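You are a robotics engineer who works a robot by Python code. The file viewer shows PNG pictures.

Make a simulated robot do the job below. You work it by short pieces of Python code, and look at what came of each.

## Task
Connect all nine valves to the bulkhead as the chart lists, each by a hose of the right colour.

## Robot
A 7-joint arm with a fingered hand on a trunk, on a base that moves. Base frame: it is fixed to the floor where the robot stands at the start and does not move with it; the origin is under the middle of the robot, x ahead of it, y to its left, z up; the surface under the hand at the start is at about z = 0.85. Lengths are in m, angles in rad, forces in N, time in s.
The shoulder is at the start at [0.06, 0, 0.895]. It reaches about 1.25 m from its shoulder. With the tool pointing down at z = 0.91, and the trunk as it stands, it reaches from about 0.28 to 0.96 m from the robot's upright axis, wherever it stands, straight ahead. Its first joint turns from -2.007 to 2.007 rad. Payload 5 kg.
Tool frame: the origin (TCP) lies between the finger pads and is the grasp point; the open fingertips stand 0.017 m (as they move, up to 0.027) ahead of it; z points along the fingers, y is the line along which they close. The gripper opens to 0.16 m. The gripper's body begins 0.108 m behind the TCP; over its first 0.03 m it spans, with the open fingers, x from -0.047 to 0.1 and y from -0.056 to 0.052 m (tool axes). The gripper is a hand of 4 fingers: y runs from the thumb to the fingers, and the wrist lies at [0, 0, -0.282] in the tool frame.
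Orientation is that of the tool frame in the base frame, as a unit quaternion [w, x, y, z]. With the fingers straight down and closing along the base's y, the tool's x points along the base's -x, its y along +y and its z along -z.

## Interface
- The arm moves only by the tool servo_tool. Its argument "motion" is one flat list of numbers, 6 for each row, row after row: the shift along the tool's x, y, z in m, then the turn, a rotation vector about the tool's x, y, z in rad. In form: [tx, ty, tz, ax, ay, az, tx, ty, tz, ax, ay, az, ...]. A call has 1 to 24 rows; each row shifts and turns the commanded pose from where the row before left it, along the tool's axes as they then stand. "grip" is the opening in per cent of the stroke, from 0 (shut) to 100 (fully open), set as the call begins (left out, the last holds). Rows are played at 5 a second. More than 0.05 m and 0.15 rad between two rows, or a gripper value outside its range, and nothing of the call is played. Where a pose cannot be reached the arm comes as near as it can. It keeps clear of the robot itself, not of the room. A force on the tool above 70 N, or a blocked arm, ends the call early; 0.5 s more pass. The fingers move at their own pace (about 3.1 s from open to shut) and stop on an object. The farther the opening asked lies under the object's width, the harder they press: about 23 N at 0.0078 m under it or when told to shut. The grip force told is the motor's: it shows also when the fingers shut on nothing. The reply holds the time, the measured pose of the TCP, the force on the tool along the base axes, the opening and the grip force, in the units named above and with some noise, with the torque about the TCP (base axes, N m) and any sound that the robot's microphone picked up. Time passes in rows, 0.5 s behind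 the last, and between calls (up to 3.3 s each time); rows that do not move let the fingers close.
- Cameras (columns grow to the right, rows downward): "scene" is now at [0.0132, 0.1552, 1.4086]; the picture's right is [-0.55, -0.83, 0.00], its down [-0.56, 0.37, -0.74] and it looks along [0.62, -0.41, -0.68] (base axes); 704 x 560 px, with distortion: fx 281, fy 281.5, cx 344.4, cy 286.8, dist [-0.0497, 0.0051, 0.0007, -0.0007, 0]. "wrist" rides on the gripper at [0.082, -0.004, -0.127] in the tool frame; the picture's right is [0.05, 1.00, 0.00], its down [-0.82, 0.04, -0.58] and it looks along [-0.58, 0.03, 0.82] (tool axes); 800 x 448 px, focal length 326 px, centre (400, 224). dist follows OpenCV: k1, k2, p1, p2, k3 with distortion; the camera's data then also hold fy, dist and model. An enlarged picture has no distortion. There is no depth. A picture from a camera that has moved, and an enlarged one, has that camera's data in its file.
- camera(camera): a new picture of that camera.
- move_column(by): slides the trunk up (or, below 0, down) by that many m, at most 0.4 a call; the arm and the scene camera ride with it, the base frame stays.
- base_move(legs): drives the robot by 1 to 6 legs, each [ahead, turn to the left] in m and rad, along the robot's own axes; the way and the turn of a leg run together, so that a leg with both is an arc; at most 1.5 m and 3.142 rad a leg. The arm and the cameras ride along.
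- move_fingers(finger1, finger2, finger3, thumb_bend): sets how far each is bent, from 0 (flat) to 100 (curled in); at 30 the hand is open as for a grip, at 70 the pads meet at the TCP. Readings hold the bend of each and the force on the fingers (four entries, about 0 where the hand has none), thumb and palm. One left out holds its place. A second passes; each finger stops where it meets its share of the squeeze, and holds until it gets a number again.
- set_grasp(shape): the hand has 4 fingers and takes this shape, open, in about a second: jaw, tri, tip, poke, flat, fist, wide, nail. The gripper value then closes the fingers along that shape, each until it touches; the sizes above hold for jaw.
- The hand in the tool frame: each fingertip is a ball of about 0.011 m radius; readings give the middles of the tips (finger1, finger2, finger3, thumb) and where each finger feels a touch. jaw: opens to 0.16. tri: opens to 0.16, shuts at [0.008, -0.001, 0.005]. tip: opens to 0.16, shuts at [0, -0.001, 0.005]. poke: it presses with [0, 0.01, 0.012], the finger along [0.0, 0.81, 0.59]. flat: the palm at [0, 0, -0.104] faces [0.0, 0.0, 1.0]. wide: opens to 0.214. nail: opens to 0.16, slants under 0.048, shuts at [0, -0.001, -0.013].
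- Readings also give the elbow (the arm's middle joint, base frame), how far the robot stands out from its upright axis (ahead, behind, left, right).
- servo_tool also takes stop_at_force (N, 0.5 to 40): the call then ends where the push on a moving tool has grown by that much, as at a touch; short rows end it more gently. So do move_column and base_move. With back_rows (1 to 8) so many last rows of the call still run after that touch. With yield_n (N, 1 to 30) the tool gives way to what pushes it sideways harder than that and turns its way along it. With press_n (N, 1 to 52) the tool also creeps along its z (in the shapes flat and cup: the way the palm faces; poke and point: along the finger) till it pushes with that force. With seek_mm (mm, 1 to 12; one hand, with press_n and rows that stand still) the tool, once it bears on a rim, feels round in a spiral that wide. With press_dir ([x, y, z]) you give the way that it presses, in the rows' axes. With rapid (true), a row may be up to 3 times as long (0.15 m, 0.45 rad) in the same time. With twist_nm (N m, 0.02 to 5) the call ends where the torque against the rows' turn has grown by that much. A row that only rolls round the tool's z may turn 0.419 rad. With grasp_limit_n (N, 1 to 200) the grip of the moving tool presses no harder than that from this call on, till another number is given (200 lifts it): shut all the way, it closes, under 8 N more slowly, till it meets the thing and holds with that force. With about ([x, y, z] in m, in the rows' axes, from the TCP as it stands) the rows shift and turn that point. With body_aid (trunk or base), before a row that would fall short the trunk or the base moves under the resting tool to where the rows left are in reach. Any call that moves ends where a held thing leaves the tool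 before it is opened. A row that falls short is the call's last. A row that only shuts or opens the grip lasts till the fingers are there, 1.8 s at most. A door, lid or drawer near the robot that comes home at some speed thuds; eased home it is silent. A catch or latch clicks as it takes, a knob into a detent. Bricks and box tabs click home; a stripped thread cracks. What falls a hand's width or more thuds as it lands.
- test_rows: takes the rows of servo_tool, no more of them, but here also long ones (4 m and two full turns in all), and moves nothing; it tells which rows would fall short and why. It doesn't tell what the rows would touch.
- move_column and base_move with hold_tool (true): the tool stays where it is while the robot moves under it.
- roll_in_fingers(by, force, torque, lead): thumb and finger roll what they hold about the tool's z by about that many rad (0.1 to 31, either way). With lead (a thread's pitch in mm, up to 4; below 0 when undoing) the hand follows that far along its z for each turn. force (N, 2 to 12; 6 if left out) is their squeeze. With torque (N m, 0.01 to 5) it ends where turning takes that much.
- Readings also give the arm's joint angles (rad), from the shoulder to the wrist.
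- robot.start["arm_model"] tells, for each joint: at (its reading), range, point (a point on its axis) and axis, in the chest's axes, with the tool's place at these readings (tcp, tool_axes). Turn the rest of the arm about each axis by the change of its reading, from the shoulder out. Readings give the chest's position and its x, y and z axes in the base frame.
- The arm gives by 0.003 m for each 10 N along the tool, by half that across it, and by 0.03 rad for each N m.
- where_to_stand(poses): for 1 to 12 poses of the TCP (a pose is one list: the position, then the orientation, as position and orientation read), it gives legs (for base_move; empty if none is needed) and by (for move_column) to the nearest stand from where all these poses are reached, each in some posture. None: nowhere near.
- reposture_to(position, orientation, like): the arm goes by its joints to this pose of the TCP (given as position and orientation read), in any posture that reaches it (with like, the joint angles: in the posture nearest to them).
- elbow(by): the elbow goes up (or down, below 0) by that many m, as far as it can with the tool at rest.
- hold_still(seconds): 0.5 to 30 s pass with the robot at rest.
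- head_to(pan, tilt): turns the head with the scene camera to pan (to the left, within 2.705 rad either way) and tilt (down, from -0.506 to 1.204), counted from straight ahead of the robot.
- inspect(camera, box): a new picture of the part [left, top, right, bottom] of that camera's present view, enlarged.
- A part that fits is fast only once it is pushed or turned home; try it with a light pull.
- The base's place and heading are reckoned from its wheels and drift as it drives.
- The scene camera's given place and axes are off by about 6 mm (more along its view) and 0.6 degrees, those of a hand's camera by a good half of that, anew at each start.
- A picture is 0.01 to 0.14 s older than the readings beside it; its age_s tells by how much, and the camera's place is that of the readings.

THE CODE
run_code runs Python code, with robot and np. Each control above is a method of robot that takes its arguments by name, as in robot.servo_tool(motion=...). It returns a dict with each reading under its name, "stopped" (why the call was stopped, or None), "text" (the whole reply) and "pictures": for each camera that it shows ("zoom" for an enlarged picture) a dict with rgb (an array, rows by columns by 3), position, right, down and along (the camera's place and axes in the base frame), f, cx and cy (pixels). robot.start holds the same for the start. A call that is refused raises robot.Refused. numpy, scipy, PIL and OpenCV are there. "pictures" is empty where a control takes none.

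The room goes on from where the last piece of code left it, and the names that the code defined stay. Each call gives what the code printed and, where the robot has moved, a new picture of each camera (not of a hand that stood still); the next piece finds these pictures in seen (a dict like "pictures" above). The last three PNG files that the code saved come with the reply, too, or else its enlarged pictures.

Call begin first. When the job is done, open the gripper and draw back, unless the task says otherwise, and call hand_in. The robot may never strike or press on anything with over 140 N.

Request:
begin()

```text
The code runs in /workdir/runs/start0.
t: 0.0
position: [0.6186, 0.1628, 1.1829]
orientation: [0.0, 0.001, 1.0, 0.0]
ft_force: [-0.1, -0.1, -0.4]
moment: [0.02, 0.0, 0.0]
gripper_width: 0.16
grasp_force: 0.1
shape: jaw
bend: [30.0, 30.0, 30.0, 30.0]
finger forces: [0.1, 0.0, 0.0, 0.1, 0.1, 0.1]
fingertips: [[0.0297, 0.0898, 0.0063], [0.0004, 0.0903, 0.0072], [-0.0303, 0.0899, 0.0072], [-0.0004, -0.092, 0.0045]]
joint angles: [-0.045, 0.173, 0.291, 1.316, -0.051, 1.66, -1.243]
elbow: [0.1846, 0.0174, 1.3824]
trunk travel left (down, up): [-0.25, 0.74]
robot x, y, heading: [-0.0007, 0.0023, 0.002]
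stands out: [0.668, 0.31, 0.35, 0.35]
chest position: [0.0007, 0.0007, 0.8951]
chest axes: [[1.0, 0.0, -0.0001], [0.0, 1.0, -0.0001], [0.0001, 0.0001, 1.0]]
head pan, tilt: [-0.583, 0.742]
at 0 s; pictures: scene, wrist
```

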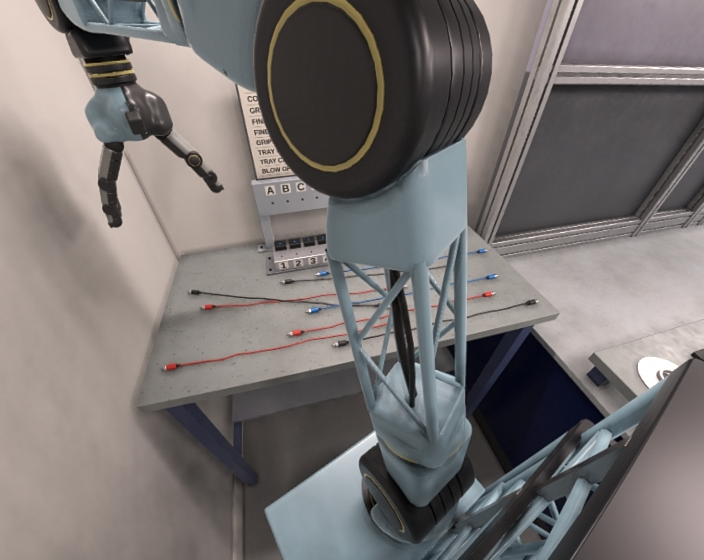

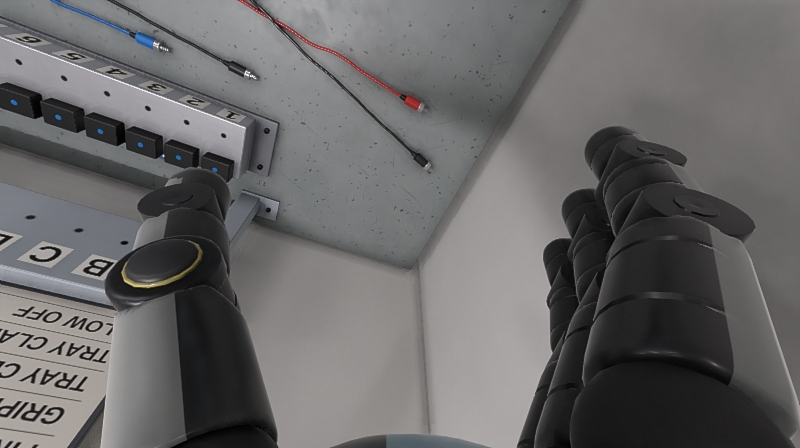

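```python
import pprint
s=robot.start
for k,v in s.items():
    if k=='pictures':
        for c,p in v.items():
            print(c,{a:(b if a!='rgb' else b.shape) for a,b in p.items()})
    else: print(k,':',v)
r=robot.inspect(camera='scene',box=[130,60,580,420])
print(r['text'])
print([m for m in dir(robot) if not m.startswith('_')])
```

```text
stopped : None
text : t: 0.0
position: [0.6186, 0.1628, 1.1829]
orientation: [0.0, 0.001, 1.0, 0.0]
ft_force: [-0.1, -0.1, -0.4]
moment: [0.02, 0.0, 0.0]
gripper_width: 0.16
grasp_force: 0.1
shape: jaw
bend: [30.0, 30.0, 30.0, 30.0]
finger forces: [0.1, 0.0, 0.0, 0.1, 0.1, 0.1]
fingertips: [[0.0297, 0.0898, 0.0063], [0.0004, 0.0903, 0.0072], [-0.0303, 0.0899, 0.0072], [-0.0004, -0.092, 0.0045]]
joint angles: [-0.045, 0.173, 0.291, 1.316, -0.051, 1.66, -1.243]
elbow: [0.1846, 0.0174, 1.3824]
trunk travel left (down, up): [-0.25, 0.74]
robot x, y, heading: [-0.0007, 0.0023, 0.002]
stands out: [0.668, 0.31, 0.35, 0.35]
chest position: [0.0007, 0.0007, 0.8951]
chest axes: [[1.0, 0.0, -0.0001], [0.0, 1.0, -0.0001], [0.0001, 0.0001, 1.0]]
head pan, tilt: [-0.583, 0.742]
t : 0.0
position : [0.6186, 0.1628, 1.1829]
orientation : [0.0, 0.001, 1.0, 0.0]
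ft_force : [-0.1, -0.1, -0.4]
moment : [0.02, 0.0, 0.0]
gripper_width : 0.16
grasp_force : 0.1
shape : jaw
bend : [30.0, 30.0, 30.0, 30.0]
finger forces : [0.1, 0.0, 0.0, 0.1, 0.1, 0.1]
fingertips : [[0.0297, 0.0898, 0.0063], [0.0004, 0.0903, 0.0072], [-0.0303, 0.0899, 0.0072], [-0.0004, -0.092, 0.0045]]
joint angles : [-0.045, 0.173, 0.291, 1.316, -0.051, 1.66, -1.243]
elbow : [0.1846, 0.0174, 1.3824]
trunk travel left (down, up) : [-0.25, 0.74]
robot x, y, heading : [-0.0007, 0.0023, 0.002]
stands out : [0.668, 0.31, 0.35, 0.35]
chest position : [0.0007, 0.0007, 0.8951]
chest axes : [[1.0, 0.0, -0.0001], [0.0, 1.0, -0.0001], [0.0001, 0.0001, 1.0]]
head pan, tilt : [-0.583, 0.742]
scene {'position': array([0.0132, 0.1552, 1.4086]), 'right': array([-5.506e-01, -8.348e-01,  1.000e-04]), 'down': array([-0.5637,  0.3716, -0.7377]), 'along': array([ 0.6158, -0.4062, -0.6751]), 'f': 281.0, 'cx': 344.4, 'cy': 286.8, 'fy': 281.5, 'dist': array([-0.0497,  0.0051,  0.0007, -0.0007,  0.    ]), 'model': 'radial', 'age_s': 0.119, 'rgb': (560, 704, 3)}
wrist {'position': array([0.5351, 0.1589, 1.31  ]), 'right': array([-5.140e-02,  9.987e-01, -2.000e-04]), 'down': array([0.8155, 0.0421, 0.5771]), 'along': array([ 0.5764,  0.0295, -0.8166]), 'f': 326.4, 'cx': 400.0, 'cy': 224.0, 'age_s': 0.104, 'rgb': (448, 800, 3)}
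arm_model : {'at': [-0.04451, 0.17244, 0.29217, 1.3165, -0.04992, 1.65963, -1.24267], 'range': [[-1.95477, 1.95477], [-0.31416, 2.70526], [-2.56563, 2.56563], [0.03491, 2.56563], [-2.86234, 2.86234], [-2.00713, 2.00713], [-3.00197, 3.00197]], 'point': [[0.0599, -0.0001, -0.0999], [0.0599, -0.0001, 0.0001], [0.0856, 0.001, 0.1476], [0.1856, 0.0179, 0.4848], [0.3217, 0.062, 0.5409], [0.6172, 0.1626, 0.5687], [0.6172, 0.1626, 0.4987]], 'axis': [[0.0001, 0.0001, -1.0], [-0.0445, 0.999, 0.0001], [0.1714, 0.0075, 0.9852], [-0.3262, 0.944, 0.0495], [0.9429, 0.3211, 0.0888], [-0.3224, 0.9466, -0.0002], [0.0002, -0.0001, -1.0]], 'slides': [False, False, False, False, False, False, False], 'tcp': [0.6172, 0.1626, 0.287], 'tool_axes': [[-1.0, 0.0, -0.0002], [0.0, 1.0, -0.0001], [0.0002, -0.0001, -1.0]]}
1.47 times; it has an f, cx and cy of its own
['Refused', 'start']
at 0 s; pictures: 002_zoom.png
```

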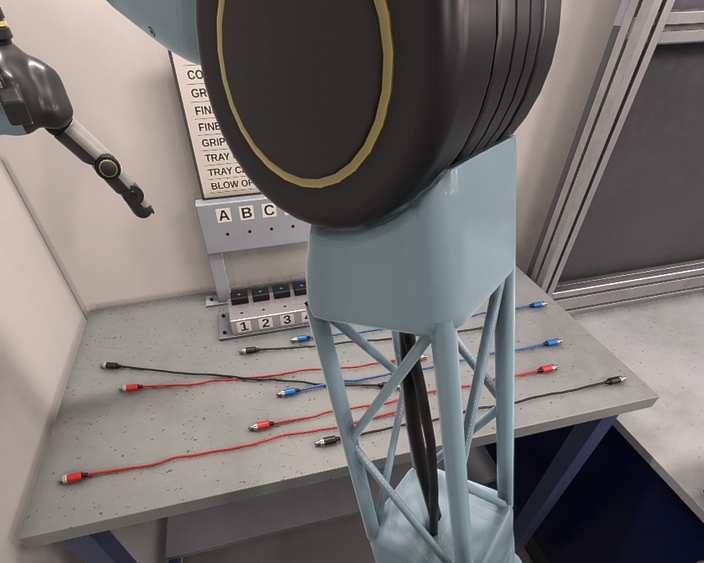

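```python
import numpy as np, cv2
from PIL import Image
from scipy.spatial.transform import Rotation as Rot
np.set_printoptions(precision=4,suppress=True,linewidth=150)
def ray(p,u,v):
    fy=p.get('fy',p['f'])
    if p.get('dist') is not None and np.any(p['dist']):
        K=np.array([[p['f'],0,p['cx']],[0,fy,p['cy']],[0,0,1]])
        x,y=cv2.undistortPointsIter(np.array([[[u,v]]],float),K,np.array(p['dist']),None,None,(3,50,1e-9))[0,0]
    else:
        x=(u-p['cx'])/p['f'];y=(v-p['cy'])/fy
    d=x*np.array(p['right'])+y*np.array(p['down'])+np.array(p['along'])
    return np.array(p['position']),d/np.linalg.norm(d)
def onz(p,u,v,z=0.85):
    o,d=ray(p,u,v);return o+d*(z-o[2])/d[2]
def proj(p,X):
    X=np.atleast_2d(X)-p['position']
    c=np.stack([X@p['right'],X@p['down'],X@p['along']],1)
    fy=p.get('fy',p['f'])
    K=np.array([[p['f'],0,p['cx']],[0,fy,p['cy']],[0,0,1]])
    d=np.array(p['dist']) if p.get('dist') is not None else np.zeros(5)
    return cv2.projectPoints(c,np.zeros(3),np.zeros(3),K,d)[0][:,0]
def tri(obs):
    A=np.zeros((3,3));b=np.zeros(3)
    for p,u,v in obs:
        o,d=ray(p,u,v);M=np.eye(3)-np.outer(d,d);A+=M;b+=M@o
    X=np.linalg.solve(A,b)
    return X,[float(np.linalg.norm(np.cross(X-ray(p,u,v)[0],ray(p,u,v)[1]))) for p,u,v in obs]
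S0=s['pictures']['scene'];W0=s['pictures']['wrist']
for n,uv in dict(tFL=(137,406),tBL=(181,256),tFR=(559,315),tBR=(478,229),red1=(168,368),blk=(193,292),red2=(206,307),blk2=(286,282),valve=(268,275),blkR=(532,302),bl=(482,251)).items():
    print(n,onz(S0,*uv))
for n,uv in dict(tBL=(415,268),tside=(575,0),blk=(422,161),red=(412,103),blk2=(240,70),blue=(150,42),valve=(279,122),valve2=(268,176)).items():
    print(n,onz(W0,*uv))
print(tri([(S0,193,292),(W0,422,161)]),tri([(S0,206,307),(W0,412,103)]),tri([(S0,181,256),(W0,415,268)]))
```

```text
tFL [0.455  0.3755 0.85  ]
tBL [0.9592 0.1983 0.85  ]
tFR [ 0.1054 -0.6079  0.85  ]
tBR [ 0.5144 -0.7949  0.85  ]
red1 [0.5158 0.3047 0.85  ]
blk [0.7479 0.201  0.85  ]
red2 [0.6643 0.1832 0.85  ]
blk2 [ 0.6372 -0.0461  0.85  ]
valve [ 0.6981 -0.0132  0.85  ]
blkR [ 0.1758 -0.5916  0.85  ]
bl [ 0.4132 -0.6818  0.85  ]
tBL [0.961  0.2094 0.85  ]
tside [0.531  0.3622 0.85  ]
blk [0.7411 0.2029 0.85  ]
red [0.6566 0.1815 0.85  ]
blk2 [ 0.6267 -0.0439  0.85  ]
blue [ 0.6002 -0.1478  0.85  ]
valve [ 0.6923 -0.0044  0.85  ]
valve2 [ 0.7787 -0.0353  0.85  ]
(array([0.7374, 0.2012, 0.8581]), [0.0008705390346036414, 0.0008705390346036898]) (array([0.6544, 0.1819, 0.8585]), [0.0008372362703907022, 0.000837236270390658]) (array([0.9589, 0.2037, 0.8511]), [0.005487989336768899, 0.005487989336768889])
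at 0 s; pictures: none, as the robot has not moved
```

```python
TH=np.radians(-19.5)
def setframe(th):
    global TH,U,L,Z,TF
    TH=th;U=np.array([np.cos(th),np.sin(th),0]);L=np.array([-np.sin(th),np.cos(th),0]);Z=np.array([0,0,1.]);TF=np.stack([U,L,Z],1)
setframe(TH)
def W(u,l=None,z=None):
    return TF@(np.array([u,l,z]) if l is not None else np.array(u))
def T(X): return np.array(X)@TF
R0=np.diag([-1.,1,-1])
def q2R(q): return Rot.from_quat([q[1],q[2],q[3],q[0]]).as_matrix()
def R2q(R):
    q=Rot.from_matrix(R).as_quat();return [q[3],q[0],q[1],q[2]]
def ori(yaw=0,pitch=0,roll=0):
    # degrees, in table frame; pitch>0: fingers swing to tool -x side (ahead)
    return TF@Rot.from_euler('z',yaw,degrees=True).as_matrix()@Rot.from_euler('y',-pitch,degrees=True).as_matrix()@Rot.from_euler('x',roll,degrees=True).as_matrix()@R0
last=robot.start
def upd(r):
    global last
    if 'position' in r and r['position'] is not None: last=r
    return r
def pose(): return np.array(last['position']),q2R(last['orientation'])
def rows_to(p0,Ra,p1,Rb,ds=0.04,da=0.12,n=None):
    rv=Rot.from_matrix(Ra.T@Rb).as_rotvec()
    if n is None: n=max(1,int(np.ceil(max(np.linalg.norm(p1-p0)/ds,np.linalg.norm(rv)/da))))
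    out=[];R=Ra.copy()
    for i in range(n):
        out.append(list(R.T@(p1-p0)/n)+list(rv/n));R=R@Rot.from_rotvec(rv/n).as_matrix()
    return out
def brief(r):
    print('t',r['t'],'T',T(r['position']),'F',T(r['ft_force']).round(1),'M',T(r['moment']).round(2),'w',r['gripper_width'],'gf',r['grasp_force'],'stop',r['stopped'])
def servo(rows,quiet=False,**k):
    r=upd(robot.servo_tool(motion=[float(x) for row in rows for x in row],**k))
    if not quiet: brief(r)
    return r
def goto(p,R=None,ds=0.04,da=0.12,quiet=False,**k):
    p0,Ra=pose()
    if R is None:R=Ra
    rows=rows_to(p0,Ra,np.array(p),R,ds,da)
    while rows:
        r=servo(rows[:24],quiet=quiet,**k);rows=rows[24:]
        if r['stopped']:break
    return r
def cam(c='wrist'):
    return robot.camera(camera=c)['pictures'][c]
def zoom(c,box):
    return robot.inspect(camera=c,box=[int(b) for b in box])['pictures']['zoom']
def save(p,name,flip=False,scale=1):
    a=p['rgb'] if isinstance(p,dict) else p
    if flip:a=a[::-1,::-1]
    if scale!=1:a=cv2.resize(np.ascontiguousarray(a),None,fx=scale,fy=scale,interpolation=cv2.INTER_CUBIC)
    Image.fromarray(np.ascontiguousarray(a).astype(np.uint8)).save(name)
print(T(pose()[0]))
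r=goto(W(0.52,0.0,1.18),ori(0,25))
print(r['text'])
```

```text
[0.5288 0.36   1.1829]
t 1.9 T [0.5239 0.127  1.1827] F [ 0.4 -0.2  0.5] M [-0.    0.01  0.03] w 0.16 gf 0.1 stop None
t: 1.9
position: [0.5362, -0.0552, 1.1827]
orientation: [0.137, 0.105, 0.985, -0.021]
ft_force: [0.3, -0.3, 0.5]
moment: [0.0, 0.01, 0.03]
gripper_width: 0.16
grasp_force: 0.1
shape: jaw
bend: [30.0, 30.0, 30.0, 30.0]
finger forces: [0.0, 0.1, 0.0, 0.0, 0.0, 0.0]
fingertips: [[0.0308, 0.0904, 0.0062], [0.0003, 0.0906, 0.0052], [-0.0302, 0.0895, 0.0063], [-0.0004, -0.092, 0.0045]]
joint angles: [0.159, -0.197, 0.058, 1.733, -0.033, 1.332, -1.457]
elbow: [0.007, 0.0076, 1.3962]
out of reach, approached as far as the arm can: row 7 (row 7: the arm would meet the robot's body; short by 0.021 m and 0.035 rad)
joints allow a turn about the tool's z of: [2.094, -0.349]
trunk travel left (down, up): [-0.25, 0.74]
robot x, y, heading: [-0.0007, 0.0023, 0.002]
stands out: [0.601, 0.31, 0.35, 0.35]
chest position: [0.0006, 0.0007, 0.8951]
chest axes: [[1.0, 0.0001, 0.0], [-0.0001, 1.0, -0.0001], [0.0, 0.0001, 1.0]]
head pan, tilt: [-0.583, 0.742]
at 2 s; pictures: scene, wrist
```

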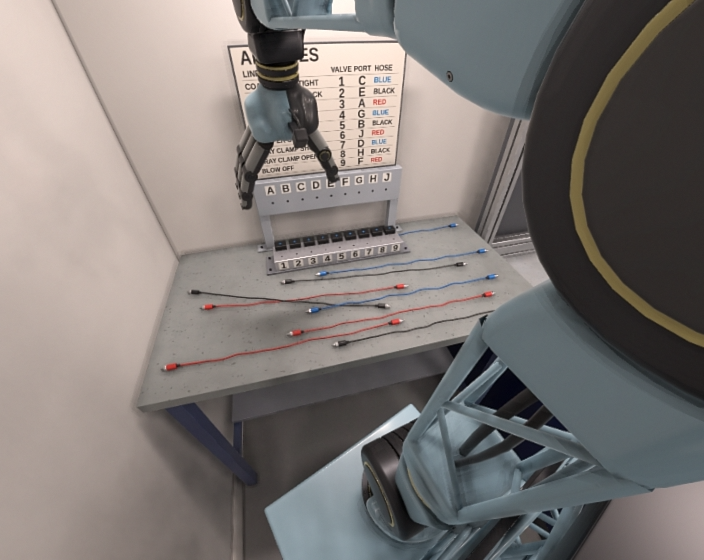

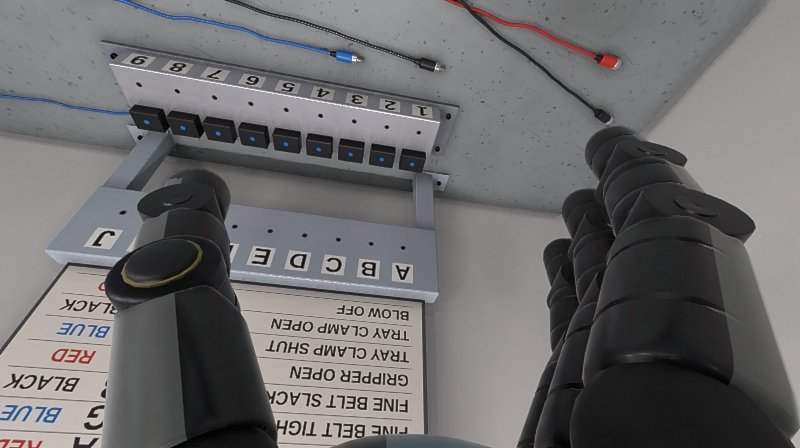

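```python
S1=seen['scene'];W1=seen['wrist']
z1=zoom('scene',[230,30,420,190]);z2=zoom('scene',[245,160,425,290]);z3=zoom('scene',[150,200,520,400])
save(z1,'a.png');save(z2,'b.png');save(z3,'c.png')
print(z1['rgb'].shape,z2['rgb'].shape,z3['rgb'].shape)
```

```text
(563, 704, 3) (563, 704, 3) (563, 704, 3)
at 2 s; pictures: a.png, b.png, c.png
```

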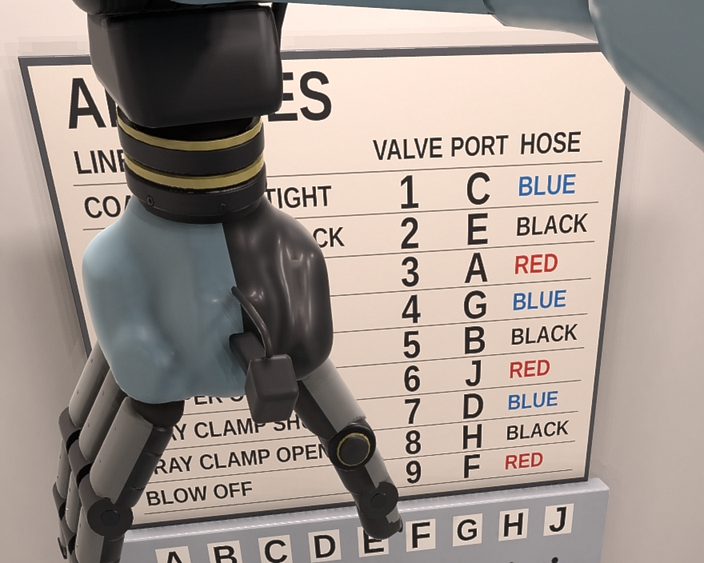

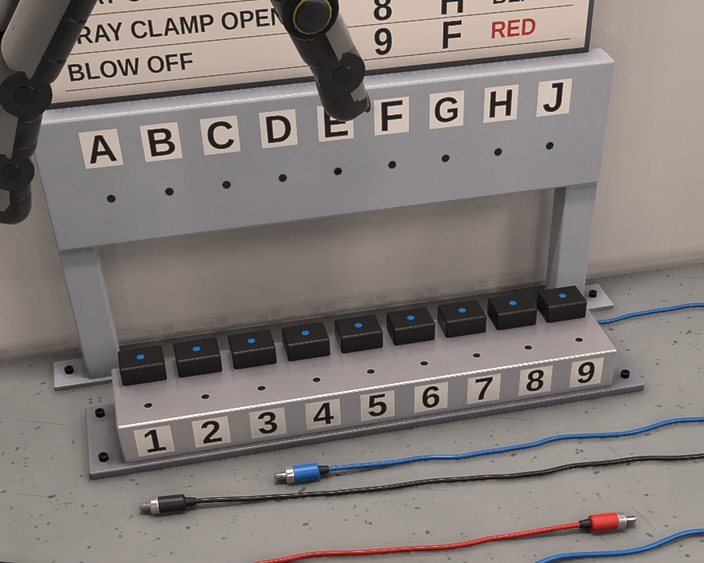

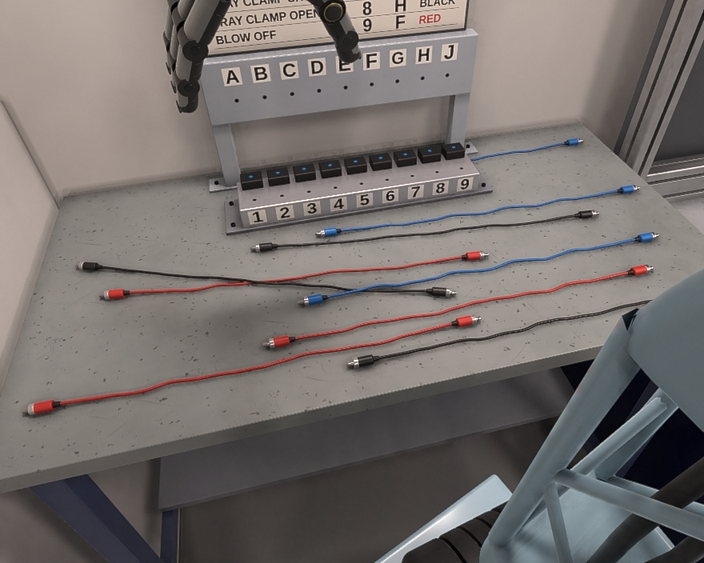

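```python
vs=[(148,405),(205,396),(261,388),(317,379.5),(370.5,371),(424,363),(476.5,355),(528,347),(578.5,339.5)]
vw=[(418,133),(387,127),(354,122),(320,116),(286,110),(250,104),(214,98),(178,92),(139,85)]
for a,b in zip(vs,vw):
    X,e=tri([(z2,*a),(W1,*b)]);print(T(X),np.round(e,4))
bs=[(111,198),(169.5,191),(226.5,184.5),(283,178),(337.5,171),(392,164.5),(445,158),(498,152),(549.5,145.5)]
bw={0:(403,248),1:(371,244),2:(338,239),3:(305,235),4:(270,231),8:(122,213)}
for i,b in bw.items():
    X,e=tri([(z2,*bs[i]),(W1,*b)]);print(i,T(X),np.round(e,4))
a=zoom('wrist',[320,30,460,110]);b=zoom('wrist',[530,30,670,140]);c=zoom('wrist',[80,30,280,160])
save(a,'a.png',1);save(b,'b.png',1);save(c,'c.png',1)
```

```text
[0.6723 0.1695 0.906 ] [0.0011 0.0011]
[0.6687 0.1257 0.9094] [0.0019 0.0019]
[0.6712 0.0814 0.9075] [0.0021 0.0021]
[0.6708 0.0366 0.9079] [0.0026 0.0026]
[ 0.6704 -0.007   0.9086] [0.003 0.003]
[ 0.6715 -0.0522  0.9078] [0.0031 0.0031]
[ 0.6729 -0.0972  0.9067] [0.0037 0.0037]
[ 0.6749 -0.1423  0.9051] [0.0047 0.0047]
[ 0.6744 -0.1872  0.9055] [0.0046 0.0046]
0 [0.7628 0.1696 1.0354] [0.0001 0.0001]
1 [0.7577 0.1261 1.0387] [0.0005 0.0005]
2 [0.7517 0.0835 1.0417] [0.001 0.001]
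3 [0.7558 0.0406 1.0396] [0.0025 0.0025]
4 [ 0.7613 -0.0036  1.0372] [0.0028 0.0028]
8 [ 0.7781 -0.1875  1.0292] [0.0045 0.0045]
at 2 s; pictures: a.png, b.png, c.png
```

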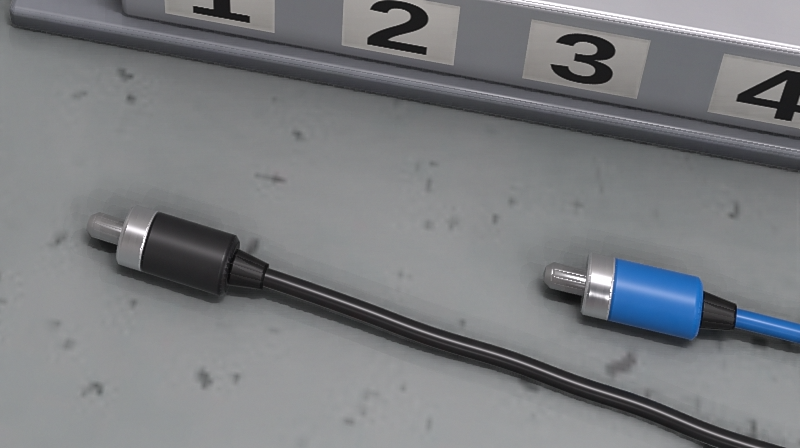

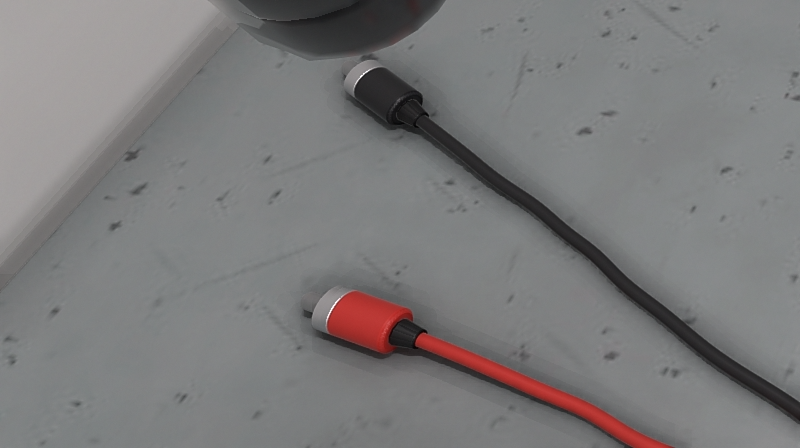

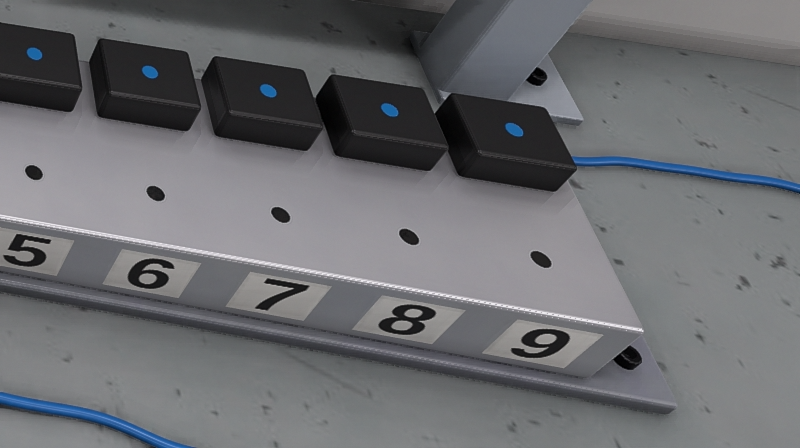

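```python
import time,datetime
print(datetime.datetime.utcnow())
r=upd(robot.set_grasp(shape='tip'));print(r['bend'],r['fingertips'],r['gripper_width'])
r=servo([[0]*6]*2,grip=25);print(r['bend'],r['fingertips'],r['gripper_width'])
r=servo([[0]*6]*1,grip=10);print(r['bend'],r['fingertips'],r['gripper_width'])
print(r['text'],list(r['pictures'].keys()))
z=zoom('scene',[200,90,380,240]);save(z,'a.png')
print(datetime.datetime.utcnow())
```

```text
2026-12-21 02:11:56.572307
[3.0, 30.0, 3.0, 25.0] [[0.03, 0.1219, -0.0122], [0.0003, 0.0906, 0.0052], [-0.0299, 0.1214, -0.012], [0.0001, -0.0929, 0.0035]] 0.16
t 6.1 T [0.5238 0.1269 1.1826] F [-0.4 -0.9  0.2] M [-0.02  0.   -0.01] w 0.0381 gf 0.0 stop None
[7.0, 61.0, 7.0, 60.0] [[0.0292, 0.117, -0.0078], [-0.0006, 0.0294, 0.0061], [-0.0299, 0.1168, -0.008], [0.0, -0.0334, 0.0041]] 0.0381
t 7.4 T [0.5239 0.127  1.1826] F [0.1 0.1 0.5] M [-0.02 -0.02  0.  ] w 0.014 gf 0.1 stop None
[6.0, 71.0, 6.0, 66.0] [[0.0294, 0.12, -0.0111], [0.0002, 0.0089, 0.0029], [-0.0296, 0.1203, -0.0111], [-0.0005, -0.0167, 0.0024]] 0.014
t: 7.4
position: [0.5362, -0.0552, 1.1826]
orientation: [0.137, 0.105, 0.985, -0.022]
ft_force: [0.1, 0.1, 0.5]
mean force: [-0.11, 0.27, 0.12]
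moment: [-0.02, -0.01, 0.0]
gripper_width: 0.014
grasp_force: 0.1
shape: tip
bend: [6.0, 71.0, 6.0, 66.0]
finger forces: [0.0, 0.0, 0.1, 0.0, 0.0, 0.0]
fingertips: [[0.0294, 0.12, -0.0111], [0.0002, 0.0089, 0.0029], [-0.0296, 0.1203, -0.0111], [-0.0005, -0.0167, 0.0024]]
joint angles: [0.159, -0.197, 0.058, 1.733, -0.035, 1.332, -1.456]
elbow: [0.007, 0.0076, 1.3962]
joints allow a turn about the tool's z of: [2.094, -0.349]
trunk travel left (down, up): [-0.25, 0.74]
robot x, y, heading: [-0.0007, 0.0023, 0.002]
stands out: [0.601, 0.31, 0.35, 0.35]
chest position: [0.0006, 0.0007, 0.8951]
chest axes: [[1.0, 0.0, 0.0], [0.0, 1.0, -0.0001], [0.0, 0.0001, 1.0]]
head pan, tilt: [-0.583, 0.742] []
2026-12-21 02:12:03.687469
at 7 s; pictures: scene, wrist, a.png
```

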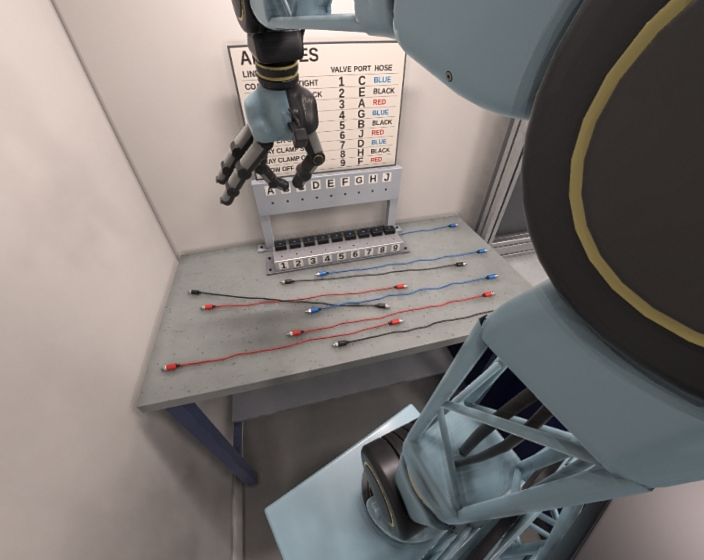

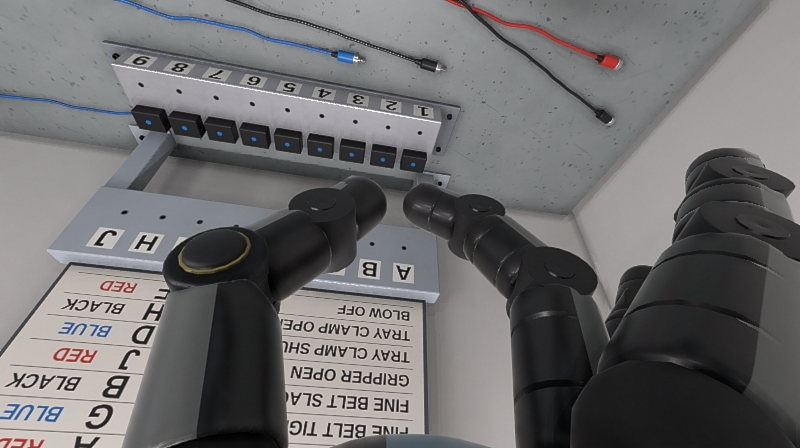

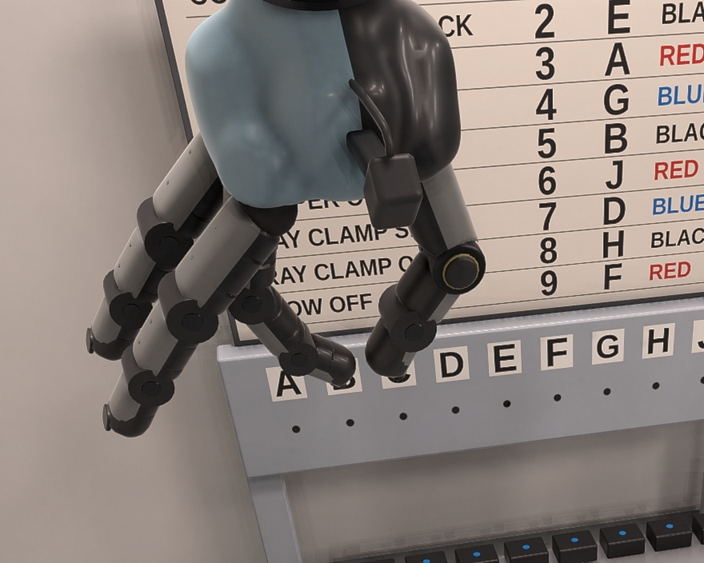

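```python
def fing(r): print(r['bend'],np.array(r['fingertips']).round(4).tolist(),r['gripper_width'],r['finger forces'],r['grasp_force'])
r=upd(robot.hold_still(seconds=1));fing(r)
r=upd(robot.move_fingers(finger1=0,finger3=0,finger2=64,thumb_bend=64));fing(r)
r=upd(robot.hold_still(seconds=1));fing(r)
za=zoom('scene',[200,90,380,240])
r=upd(robot.move_fingers(finger1=100,finger3=100));fing(r)
r=upd(robot.hold_still(seconds=3));fing(r)
zb=zoom('scene',[200,90,380,240])
save(za,'a.png');save(zb,'b.png')
```

```text
[2.0, 66.0, 2.0, 66.0] [[0.0298, 0.1246, -0.015], [0.0008, 0.0187, 0.0075], [-0.0308, 0.1236, -0.0148], [-0.0001, -0.0195, 0.004]] 0.0156 [0.0, 0.1, 0.0, 0.0, 0.1, 0.0] 0.1
[0.0, 64.0, 0.0, 64.0] [[0.0302, 0.1262, -0.0158], [-0.0004, 0.0217, 0.0069], [-0.0301, 0.1258, -0.0161], [-0.0005, -0.0246, 0.004]] 0.1407 [0.0, 0.0, 0.0, 0.0, 0.0, 0.0] 0.1
[0.0, 64.0, 0.0, 64.0] [[0.0294, 0.1269, -0.0169], [-0.0004, 0.0217, 0.0069], [-0.0305, 0.1272, -0.0176], [-0.0005, -0.0246, 0.004]] 0.141 [0.1, 0.0, 0.0, 0.0, 0.0, 0.0] 0.1
[31.0, 64.0, 31.0, 64.0] [[0.0297, 0.0858, 0.0091], [-0.0004, 0.0217, 0.0069], [-0.0302, 0.0857, 0.0095], [-0.0005, -0.0246, 0.004]] 0.1004 [0.1, 0.0, 0.0, 0.0, 0.0, 0.0] 0.1
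[79.0, 64.0, 80.0, 64.0] [[0.0302, -0.0125, -0.0029], [-0.0004, 0.0217, 0.0069], [-0.0298, -0.0145, -0.0047], [-0.0005, -0.0246, 0.004]] 0.0182 [0.1, 0.0, 0.0, 0.0, 0.1, 0.0] 0.0
at 15 s; pictures: scene, wrist, a.png, b.png
```

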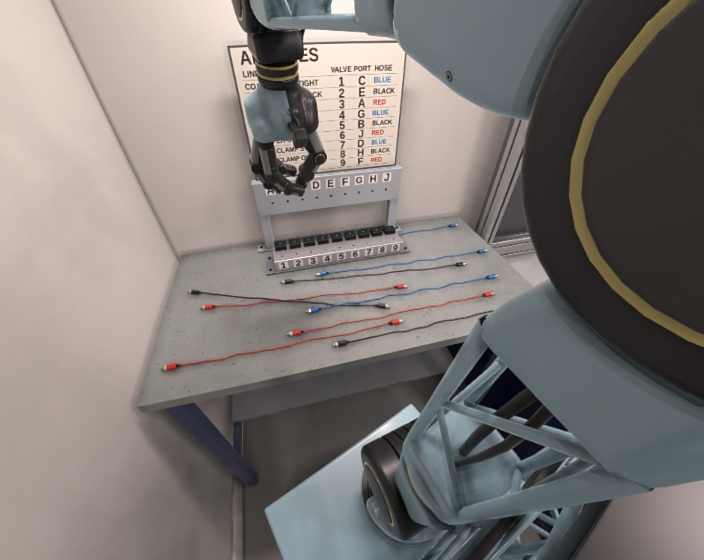

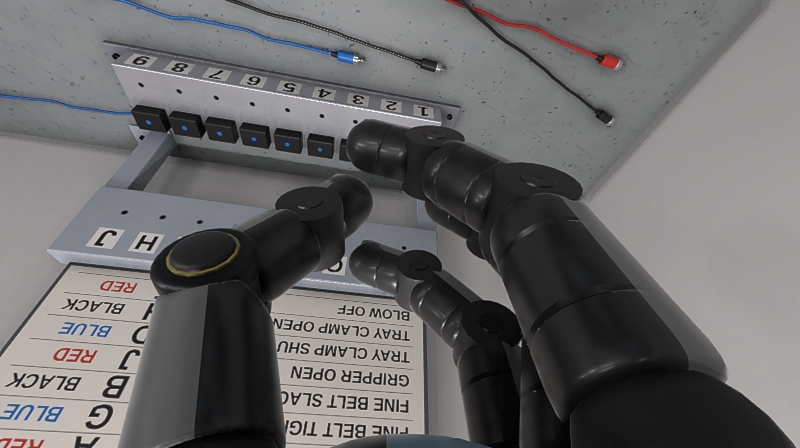

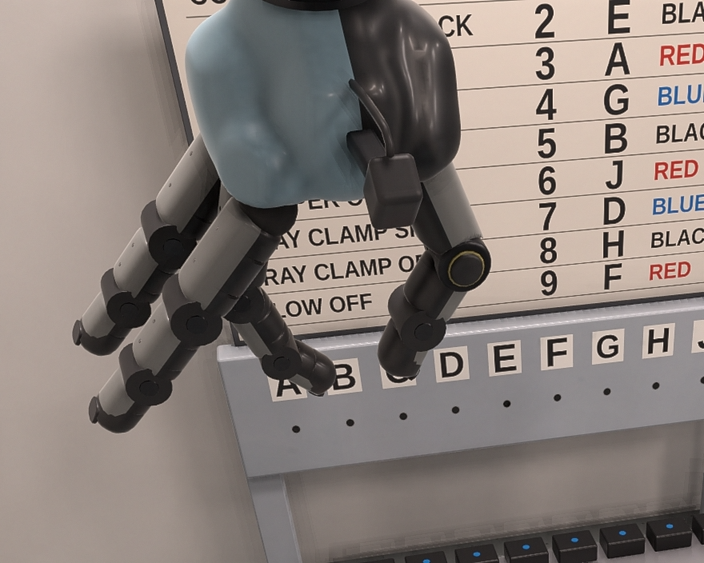

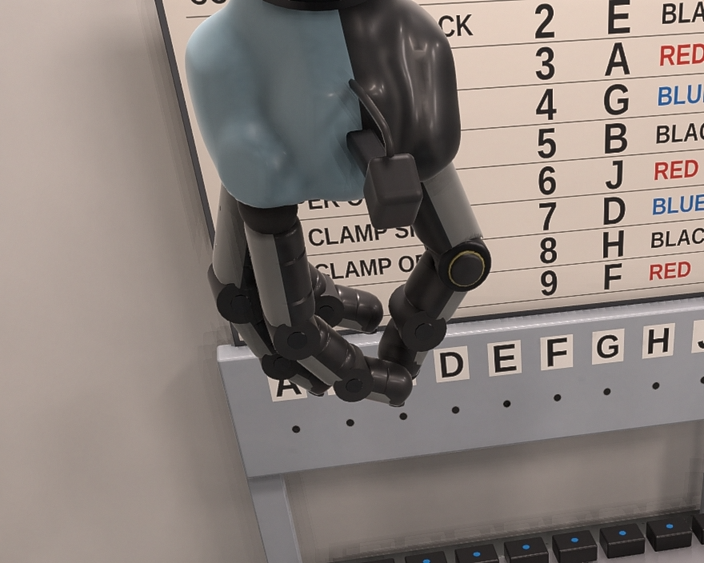

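```python
r=upd(robot.hold_still(seconds=3));fing(r)
zb=zoom('scene',[200,90,380,240]);save(zb,'b.png')
```

```text
[95.0, 64.0, 96.0, 39.0] [[0.0295, -0.0271, -0.0399], [-0.0004, 0.0217, 0.0069], [-0.03, -0.0271, -0.043], [0.0001, -0.0229, 0.0023]] 0.0373 [0.0, 0.0, 0.0, 0.1, 0.1, 0.0] 0.1
at 18 s; pictures: scene, wrist, b.png
```

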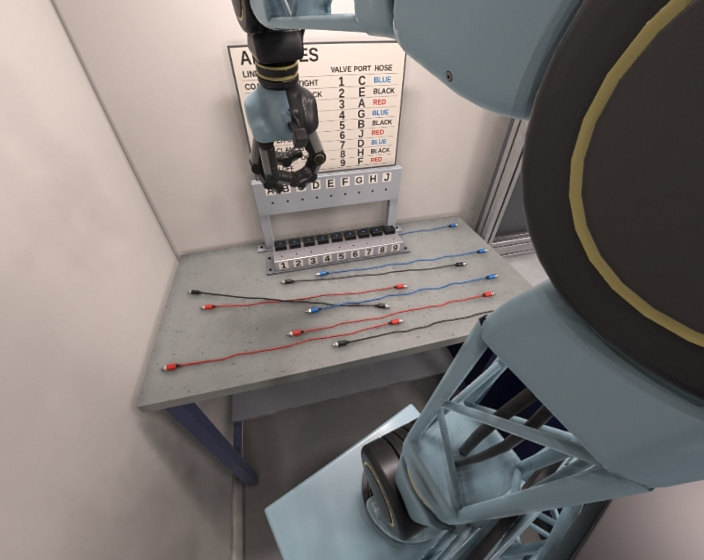

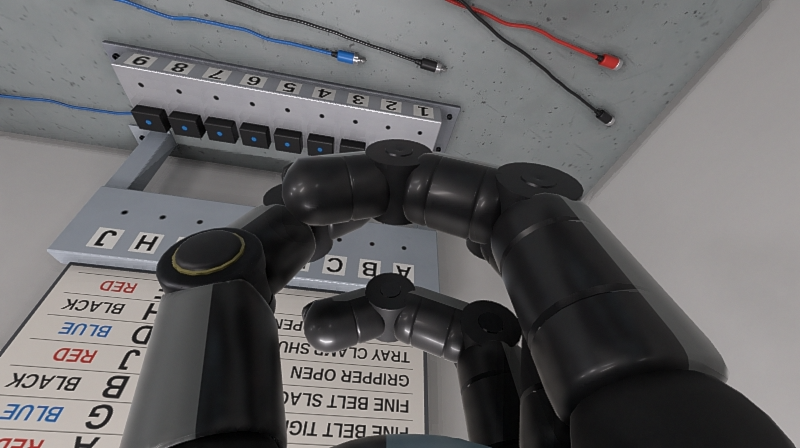

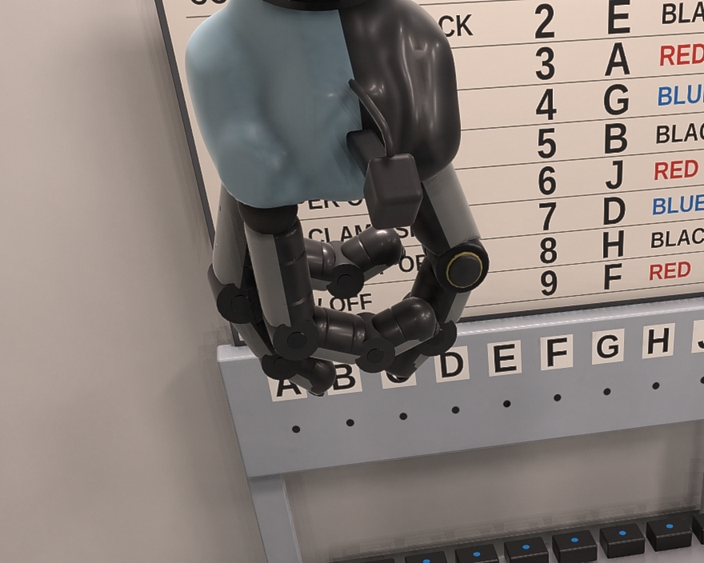

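```python
r=upd(robot.set_grasp(shape='tip'));r=upd(robot.hold_still(seconds=2));fing(r)
r=servo([[0]*6]*4,grip=16);r=upd(robot.hold_still(seconds=1));fing(r)
r=robot.test_rows(motion=[float(x) for row in rows_to(*pose(),W(0.62,0.08,1.06),ori(0,20),n=3) for x in row]);print(r['text'])
CAL=[]
def snap():
    r=upd(robot.hold_still(seconds=0.5));p=cam('wrist');p['tp']=np.array(r['position']);p['tR']=q2R(r['orientation']);return p
r=goto(W(0.60,0.08,1.06),ori(0,20));CAL.append(snap());print(r['joint angles'])
```

```text
[2.0, 30.0, 1.0, 30.0] [[0.0304, 0.1238, -0.0137], [-0.0005, 0.0902, 0.0063], [-0.0302, 0.1252, -0.0151], [-0.0003, -0.0923, 0.0048]] 0.1598 [0.1, 0.0, 0.1, 0.0, 0.1, 0.0] 0.1
t 24.5 T [0.5239 0.127  1.1826] F [-0.6  0.5  0.5] M [-0.02 -0.02  0.01] w 0.0256 gf 0.1 stop None
[1.0, 64.0, 2.0, 63.0] [[0.0299, 0.1253, -0.015], [0.0002, 0.0231, 0.0069], [-0.0301, 0.1242, -0.015], [-0.0001, -0.0244, 0.0041]] 0.0256 [0.0, 0.0, 0.0, 0.0, 0.0, 0.0] 0.1
every row is in reach
fingertips at the last pose, as now bent (base frame): [[0.621, -0.002, 1.061], [0.62, -0.11, 1.052], [0.674, -0.022, 1.082], [0.604, -0.155, 1.054]]
t 26.9 T [0.6001 0.0782 1.0586] F [-0.   0.4 -0.5] M [ 0.    0.05 -0.01] w 0.0256 gf 0.1 stop None
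[0.204, -0.099, -0.002, 1.922, -0.063, 0.972, -1.41]
at 27 s; pictures: scene, wrist
```

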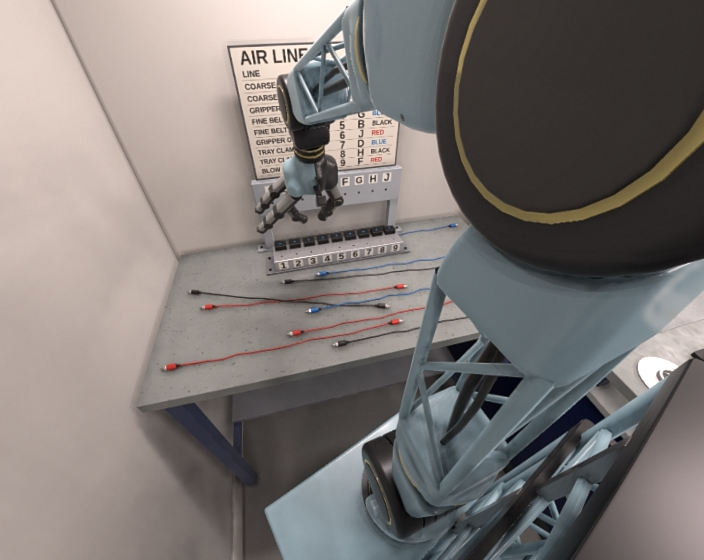

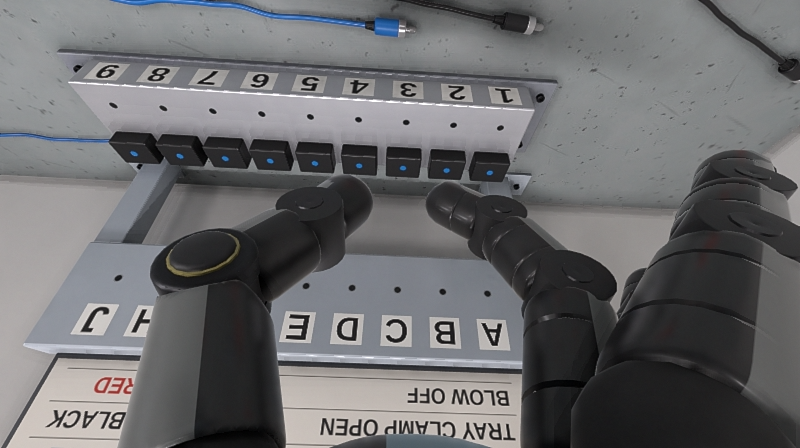

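```python
r=upd(robot.head_to(pan=2.7,tilt=0.9));a=cam('scene');save(a,'a.png')
r=upd(robot.head_to(pan=-2.7,tilt=0.9));b=cam('scene');save(b,'b.png')
r=upd(robot.head_to(pan=1.5,tilt=1.0));c=cam('scene');save(c,'c.png')
print(a['position'],b['position'],c['position'])
r=upd(robot.head_to(pan=-0.45,tilt=0.7))
```

```text
[-0.1314  0.2372  1.3953] [-0.1314  0.1695  1.3952] [-0.0546  0.2759  1.3877]
at 41 s; pictures: scene, wrist, a.png, b.png, c.png
```

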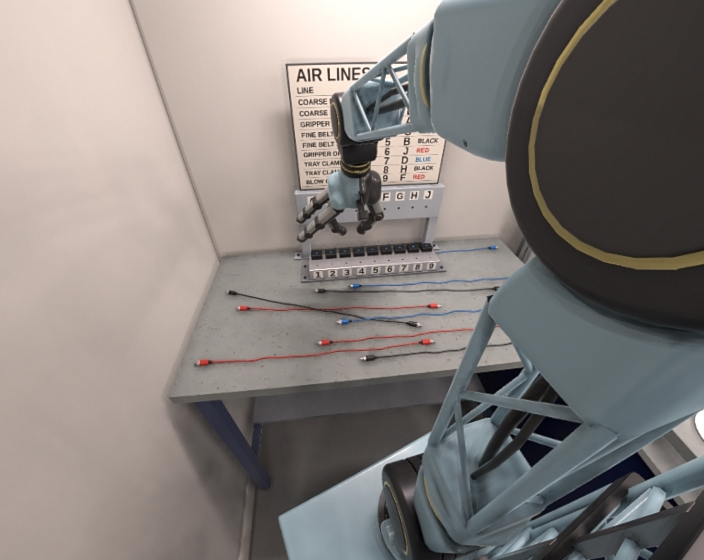

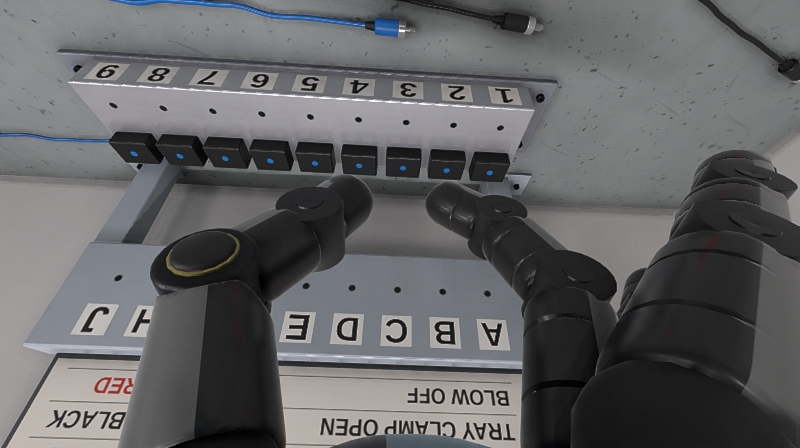

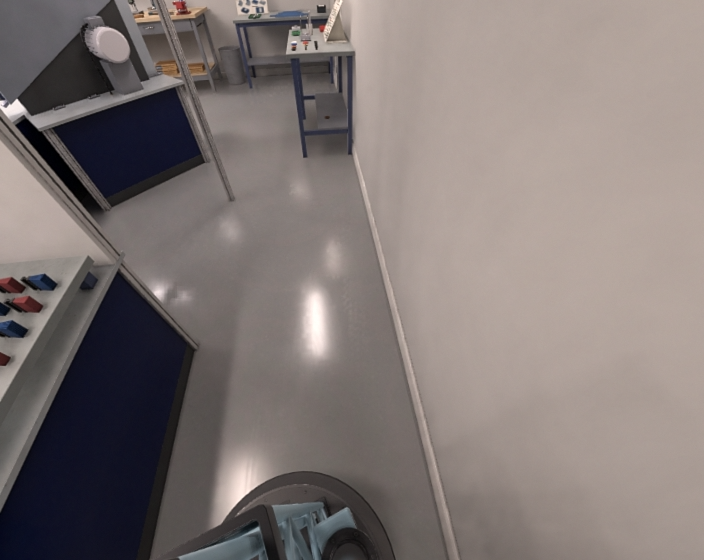

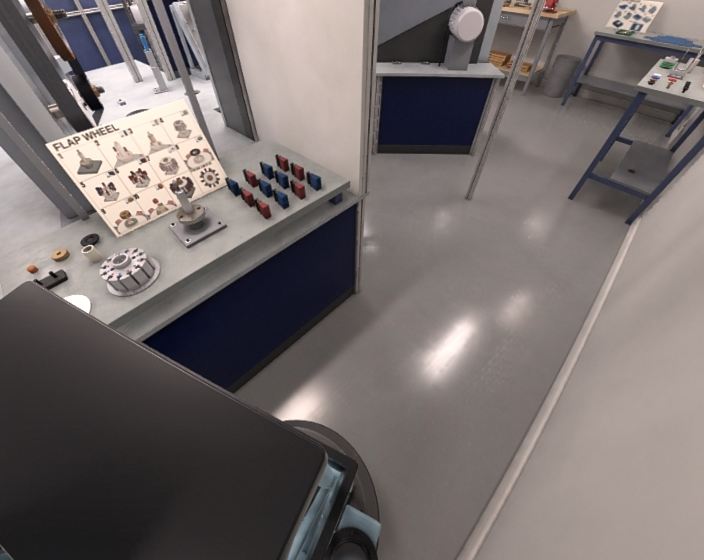

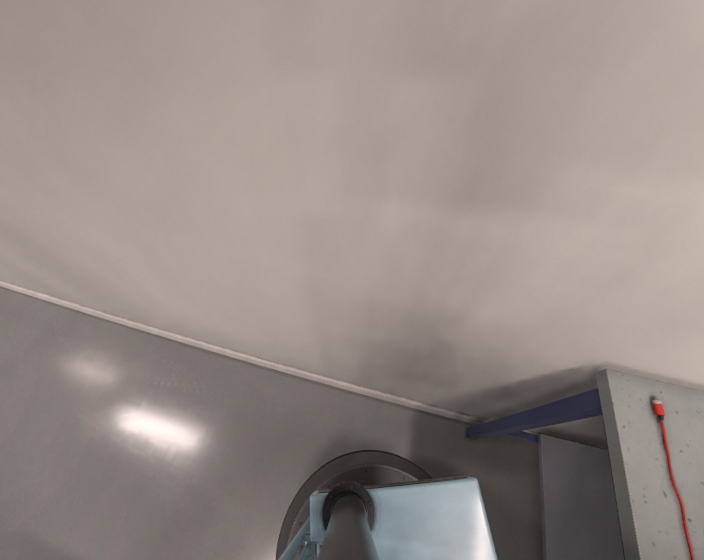

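```python
print('floor bench',T(onz(b,356,293,0)),T(onz(b,232,390,0)),'top',T(onz(b,349,182,0.9)),T(onz(b,135,328,0.9)),T(onz(b,362,197,0.8)),T(onz(b,145,342,0.8)))
print('wall',T(onz(a,355,160,0)),T(onz(a,445,540,0)),T(onz(c,20,295,0)),T(onz(c,460,423,0)))
print('base edge',T(onz(a,305,472,0.25)),T(onz(c,370,451,0.25)),T(onz(b,300,420,0.25)))
AM=robot.start['arm_model']
print(last['text'])
```

```text
floor bench [-0.9787 -0.5758  0.    ] [-0.1082 -0.5979  0.    ] top [-0.7729 -0.452   0.9   ] [-0.077  -0.3904  0.9   ] [-0.8543 -0.4635  0.8   ] [-0.0594 -0.4356  0.8   ]
wall [-2.8992  0.5641  0.    ] [-0.0451  0.5484  0.    ] [-2.2807  0.5193  0.    ] [0.3226 0.5309 0.    ]
base edge [-0.3061  0.0533  0.25  ] [-0.0663  0.3042  0.25  ] [-0.2451 -0.1868  0.25  ]
t: 41.3
position: [0.5918, -0.1266, 1.0584]
orientation: [0.173, 0.167, 0.97, -0.033]
ft_force: [-0.2, 0.7, -0.1]
moment: [-0.01, -0.02, 0.01]
gripper_width: 0.0256
grasp_force: 0.1
shape: tip
bend: [1.0, 64.0, 2.0, 63.0]
finger forces: [0.0, 0.0, 0.0, 0.0, 0.1, 0.0]
fingertips: [[0.0299, 0.1253, -0.015], [0.0002, 0.0231, 0.0069], [-0.0301, 0.1242, -0.015], [-0.0001, -0.0244, 0.0041]]
joint angles: [0.204, -0.099, -0.002, 1.923, -0.063, 0.97, -1.41]
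elbow: [0.0553, 0.001, 1.3964]
trunk travel left (down, up): [-0.25, 0.74]
robot x, y, heading: [-0.0007, 0.0023, 0.002]
stands out: [0.67, 0.31, 0.35, 0.35]
chest position: [0.0006, 0.0006, 0.8951]
chest axes: [[1.0, 0.0, 0.0], [0.0, 1.0, 0.0], [0.0, 0.0, 1.0]]
head pan, tilt: [-0.449, 0.7]
at 41 s; pictures: none, as the robot has not moved
```

```python
r=upd(robot.base_move(legs=[[0,-0.342]]));print(r['text'])
if not r['stopped']:
    r=upd(robot.base_move(legs=[[-0.14,0]]));print(r['stopped'],r['robot x, y, heading'])
    r=upd(robot.move_column(by=0.10));print(r['text'])
    r=upd(robot.head_to(pan=-0.2,tilt=0.7))
```

```text
t: 42.9
position: [0.5125, -0.321, 1.0567]
orientation: [0.165, 0.336, 0.925, -0.061]
ft_force: [-0.6, -0.1, -0.1]
moment: [0.02, 0.02, 0.0]
gripper_width: 0.0257
grasp_force: 0.0
shape: tip
bend: [1.0, 64.0, 2.0, 63.0]
finger forces: [0.0, 0.0, 0.0, 0.1, 0.1, 0.0]
fingertips: [[0.0299, 0.1253, -0.015], [0.0002, 0.0231, 0.0069], [-0.0301, 0.1242, -0.015], [-0.0001, -0.0244, 0.0041]]
joint angles: [0.204, -0.101, -0.002, 1.925, -0.061, 0.97, -1.405]
elbow: [0.0524, -0.017, 1.3943]
trunk travel left (down, up): [-0.25, 0.74]
robot x, y, heading: [0.0028, 0.0011, -0.354]
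stands out: [0.67, 0.31, 0.35, 0.35]
chest position: [0.0006, 0.0007, 0.8951]
chest axes: [[0.9384, -0.3455, 0.0], [0.3455, 0.9384, -0.0001], [0.0, 0.0001, 1.0]]
head pan, tilt: [-0.449, 0.7]
None [-0.1314, 0.0445, -0.356]
t: 45.9
position: [0.3795, -0.2763, 1.1574]
orientation: [0.165, 0.338, 0.925, -0.061]
ft_force: [-0.9, -0.6, 0.5]
moment: [0.01, 0.0, 0.01]
gripper_width: 0.0257
grasp_force: 0.0
shape: tip
bend: [1.0, 64.0, 2.0, 63.0]
finger forces: [0.0, 0.1, 0.1, 0.0, 0.0, 0.1]
fingertips: [[0.0299, 0.1253, -0.015], [0.0002, 0.0231, 0.0069], [-0.0301, 0.1242, -0.015], [-0.0001, -0.0244, 0.0041]]
joint angles: [0.209, -0.103, 0.003, 1.92, -0.059, 0.976, -1.407]
elbow: [-0.0805, 0.0327, 1.4933]
trunk travel left (down, up): [-0.35, 0.64]
robot x, y, heading: [-0.1314, 0.0445, -0.356]
stands out: [0.67, 0.31, 0.35, 0.35]
chest position: [-0.1307, 0.0485, 0.9924]
chest axes: [[0.9375, -0.348, 0.0], [0.348, 0.9375, 0.0], [0.0, 0.0, 1.0]]
head pan, tilt: [-0.449, 0.7]
at 47 s; pictures: scene, wrist
```

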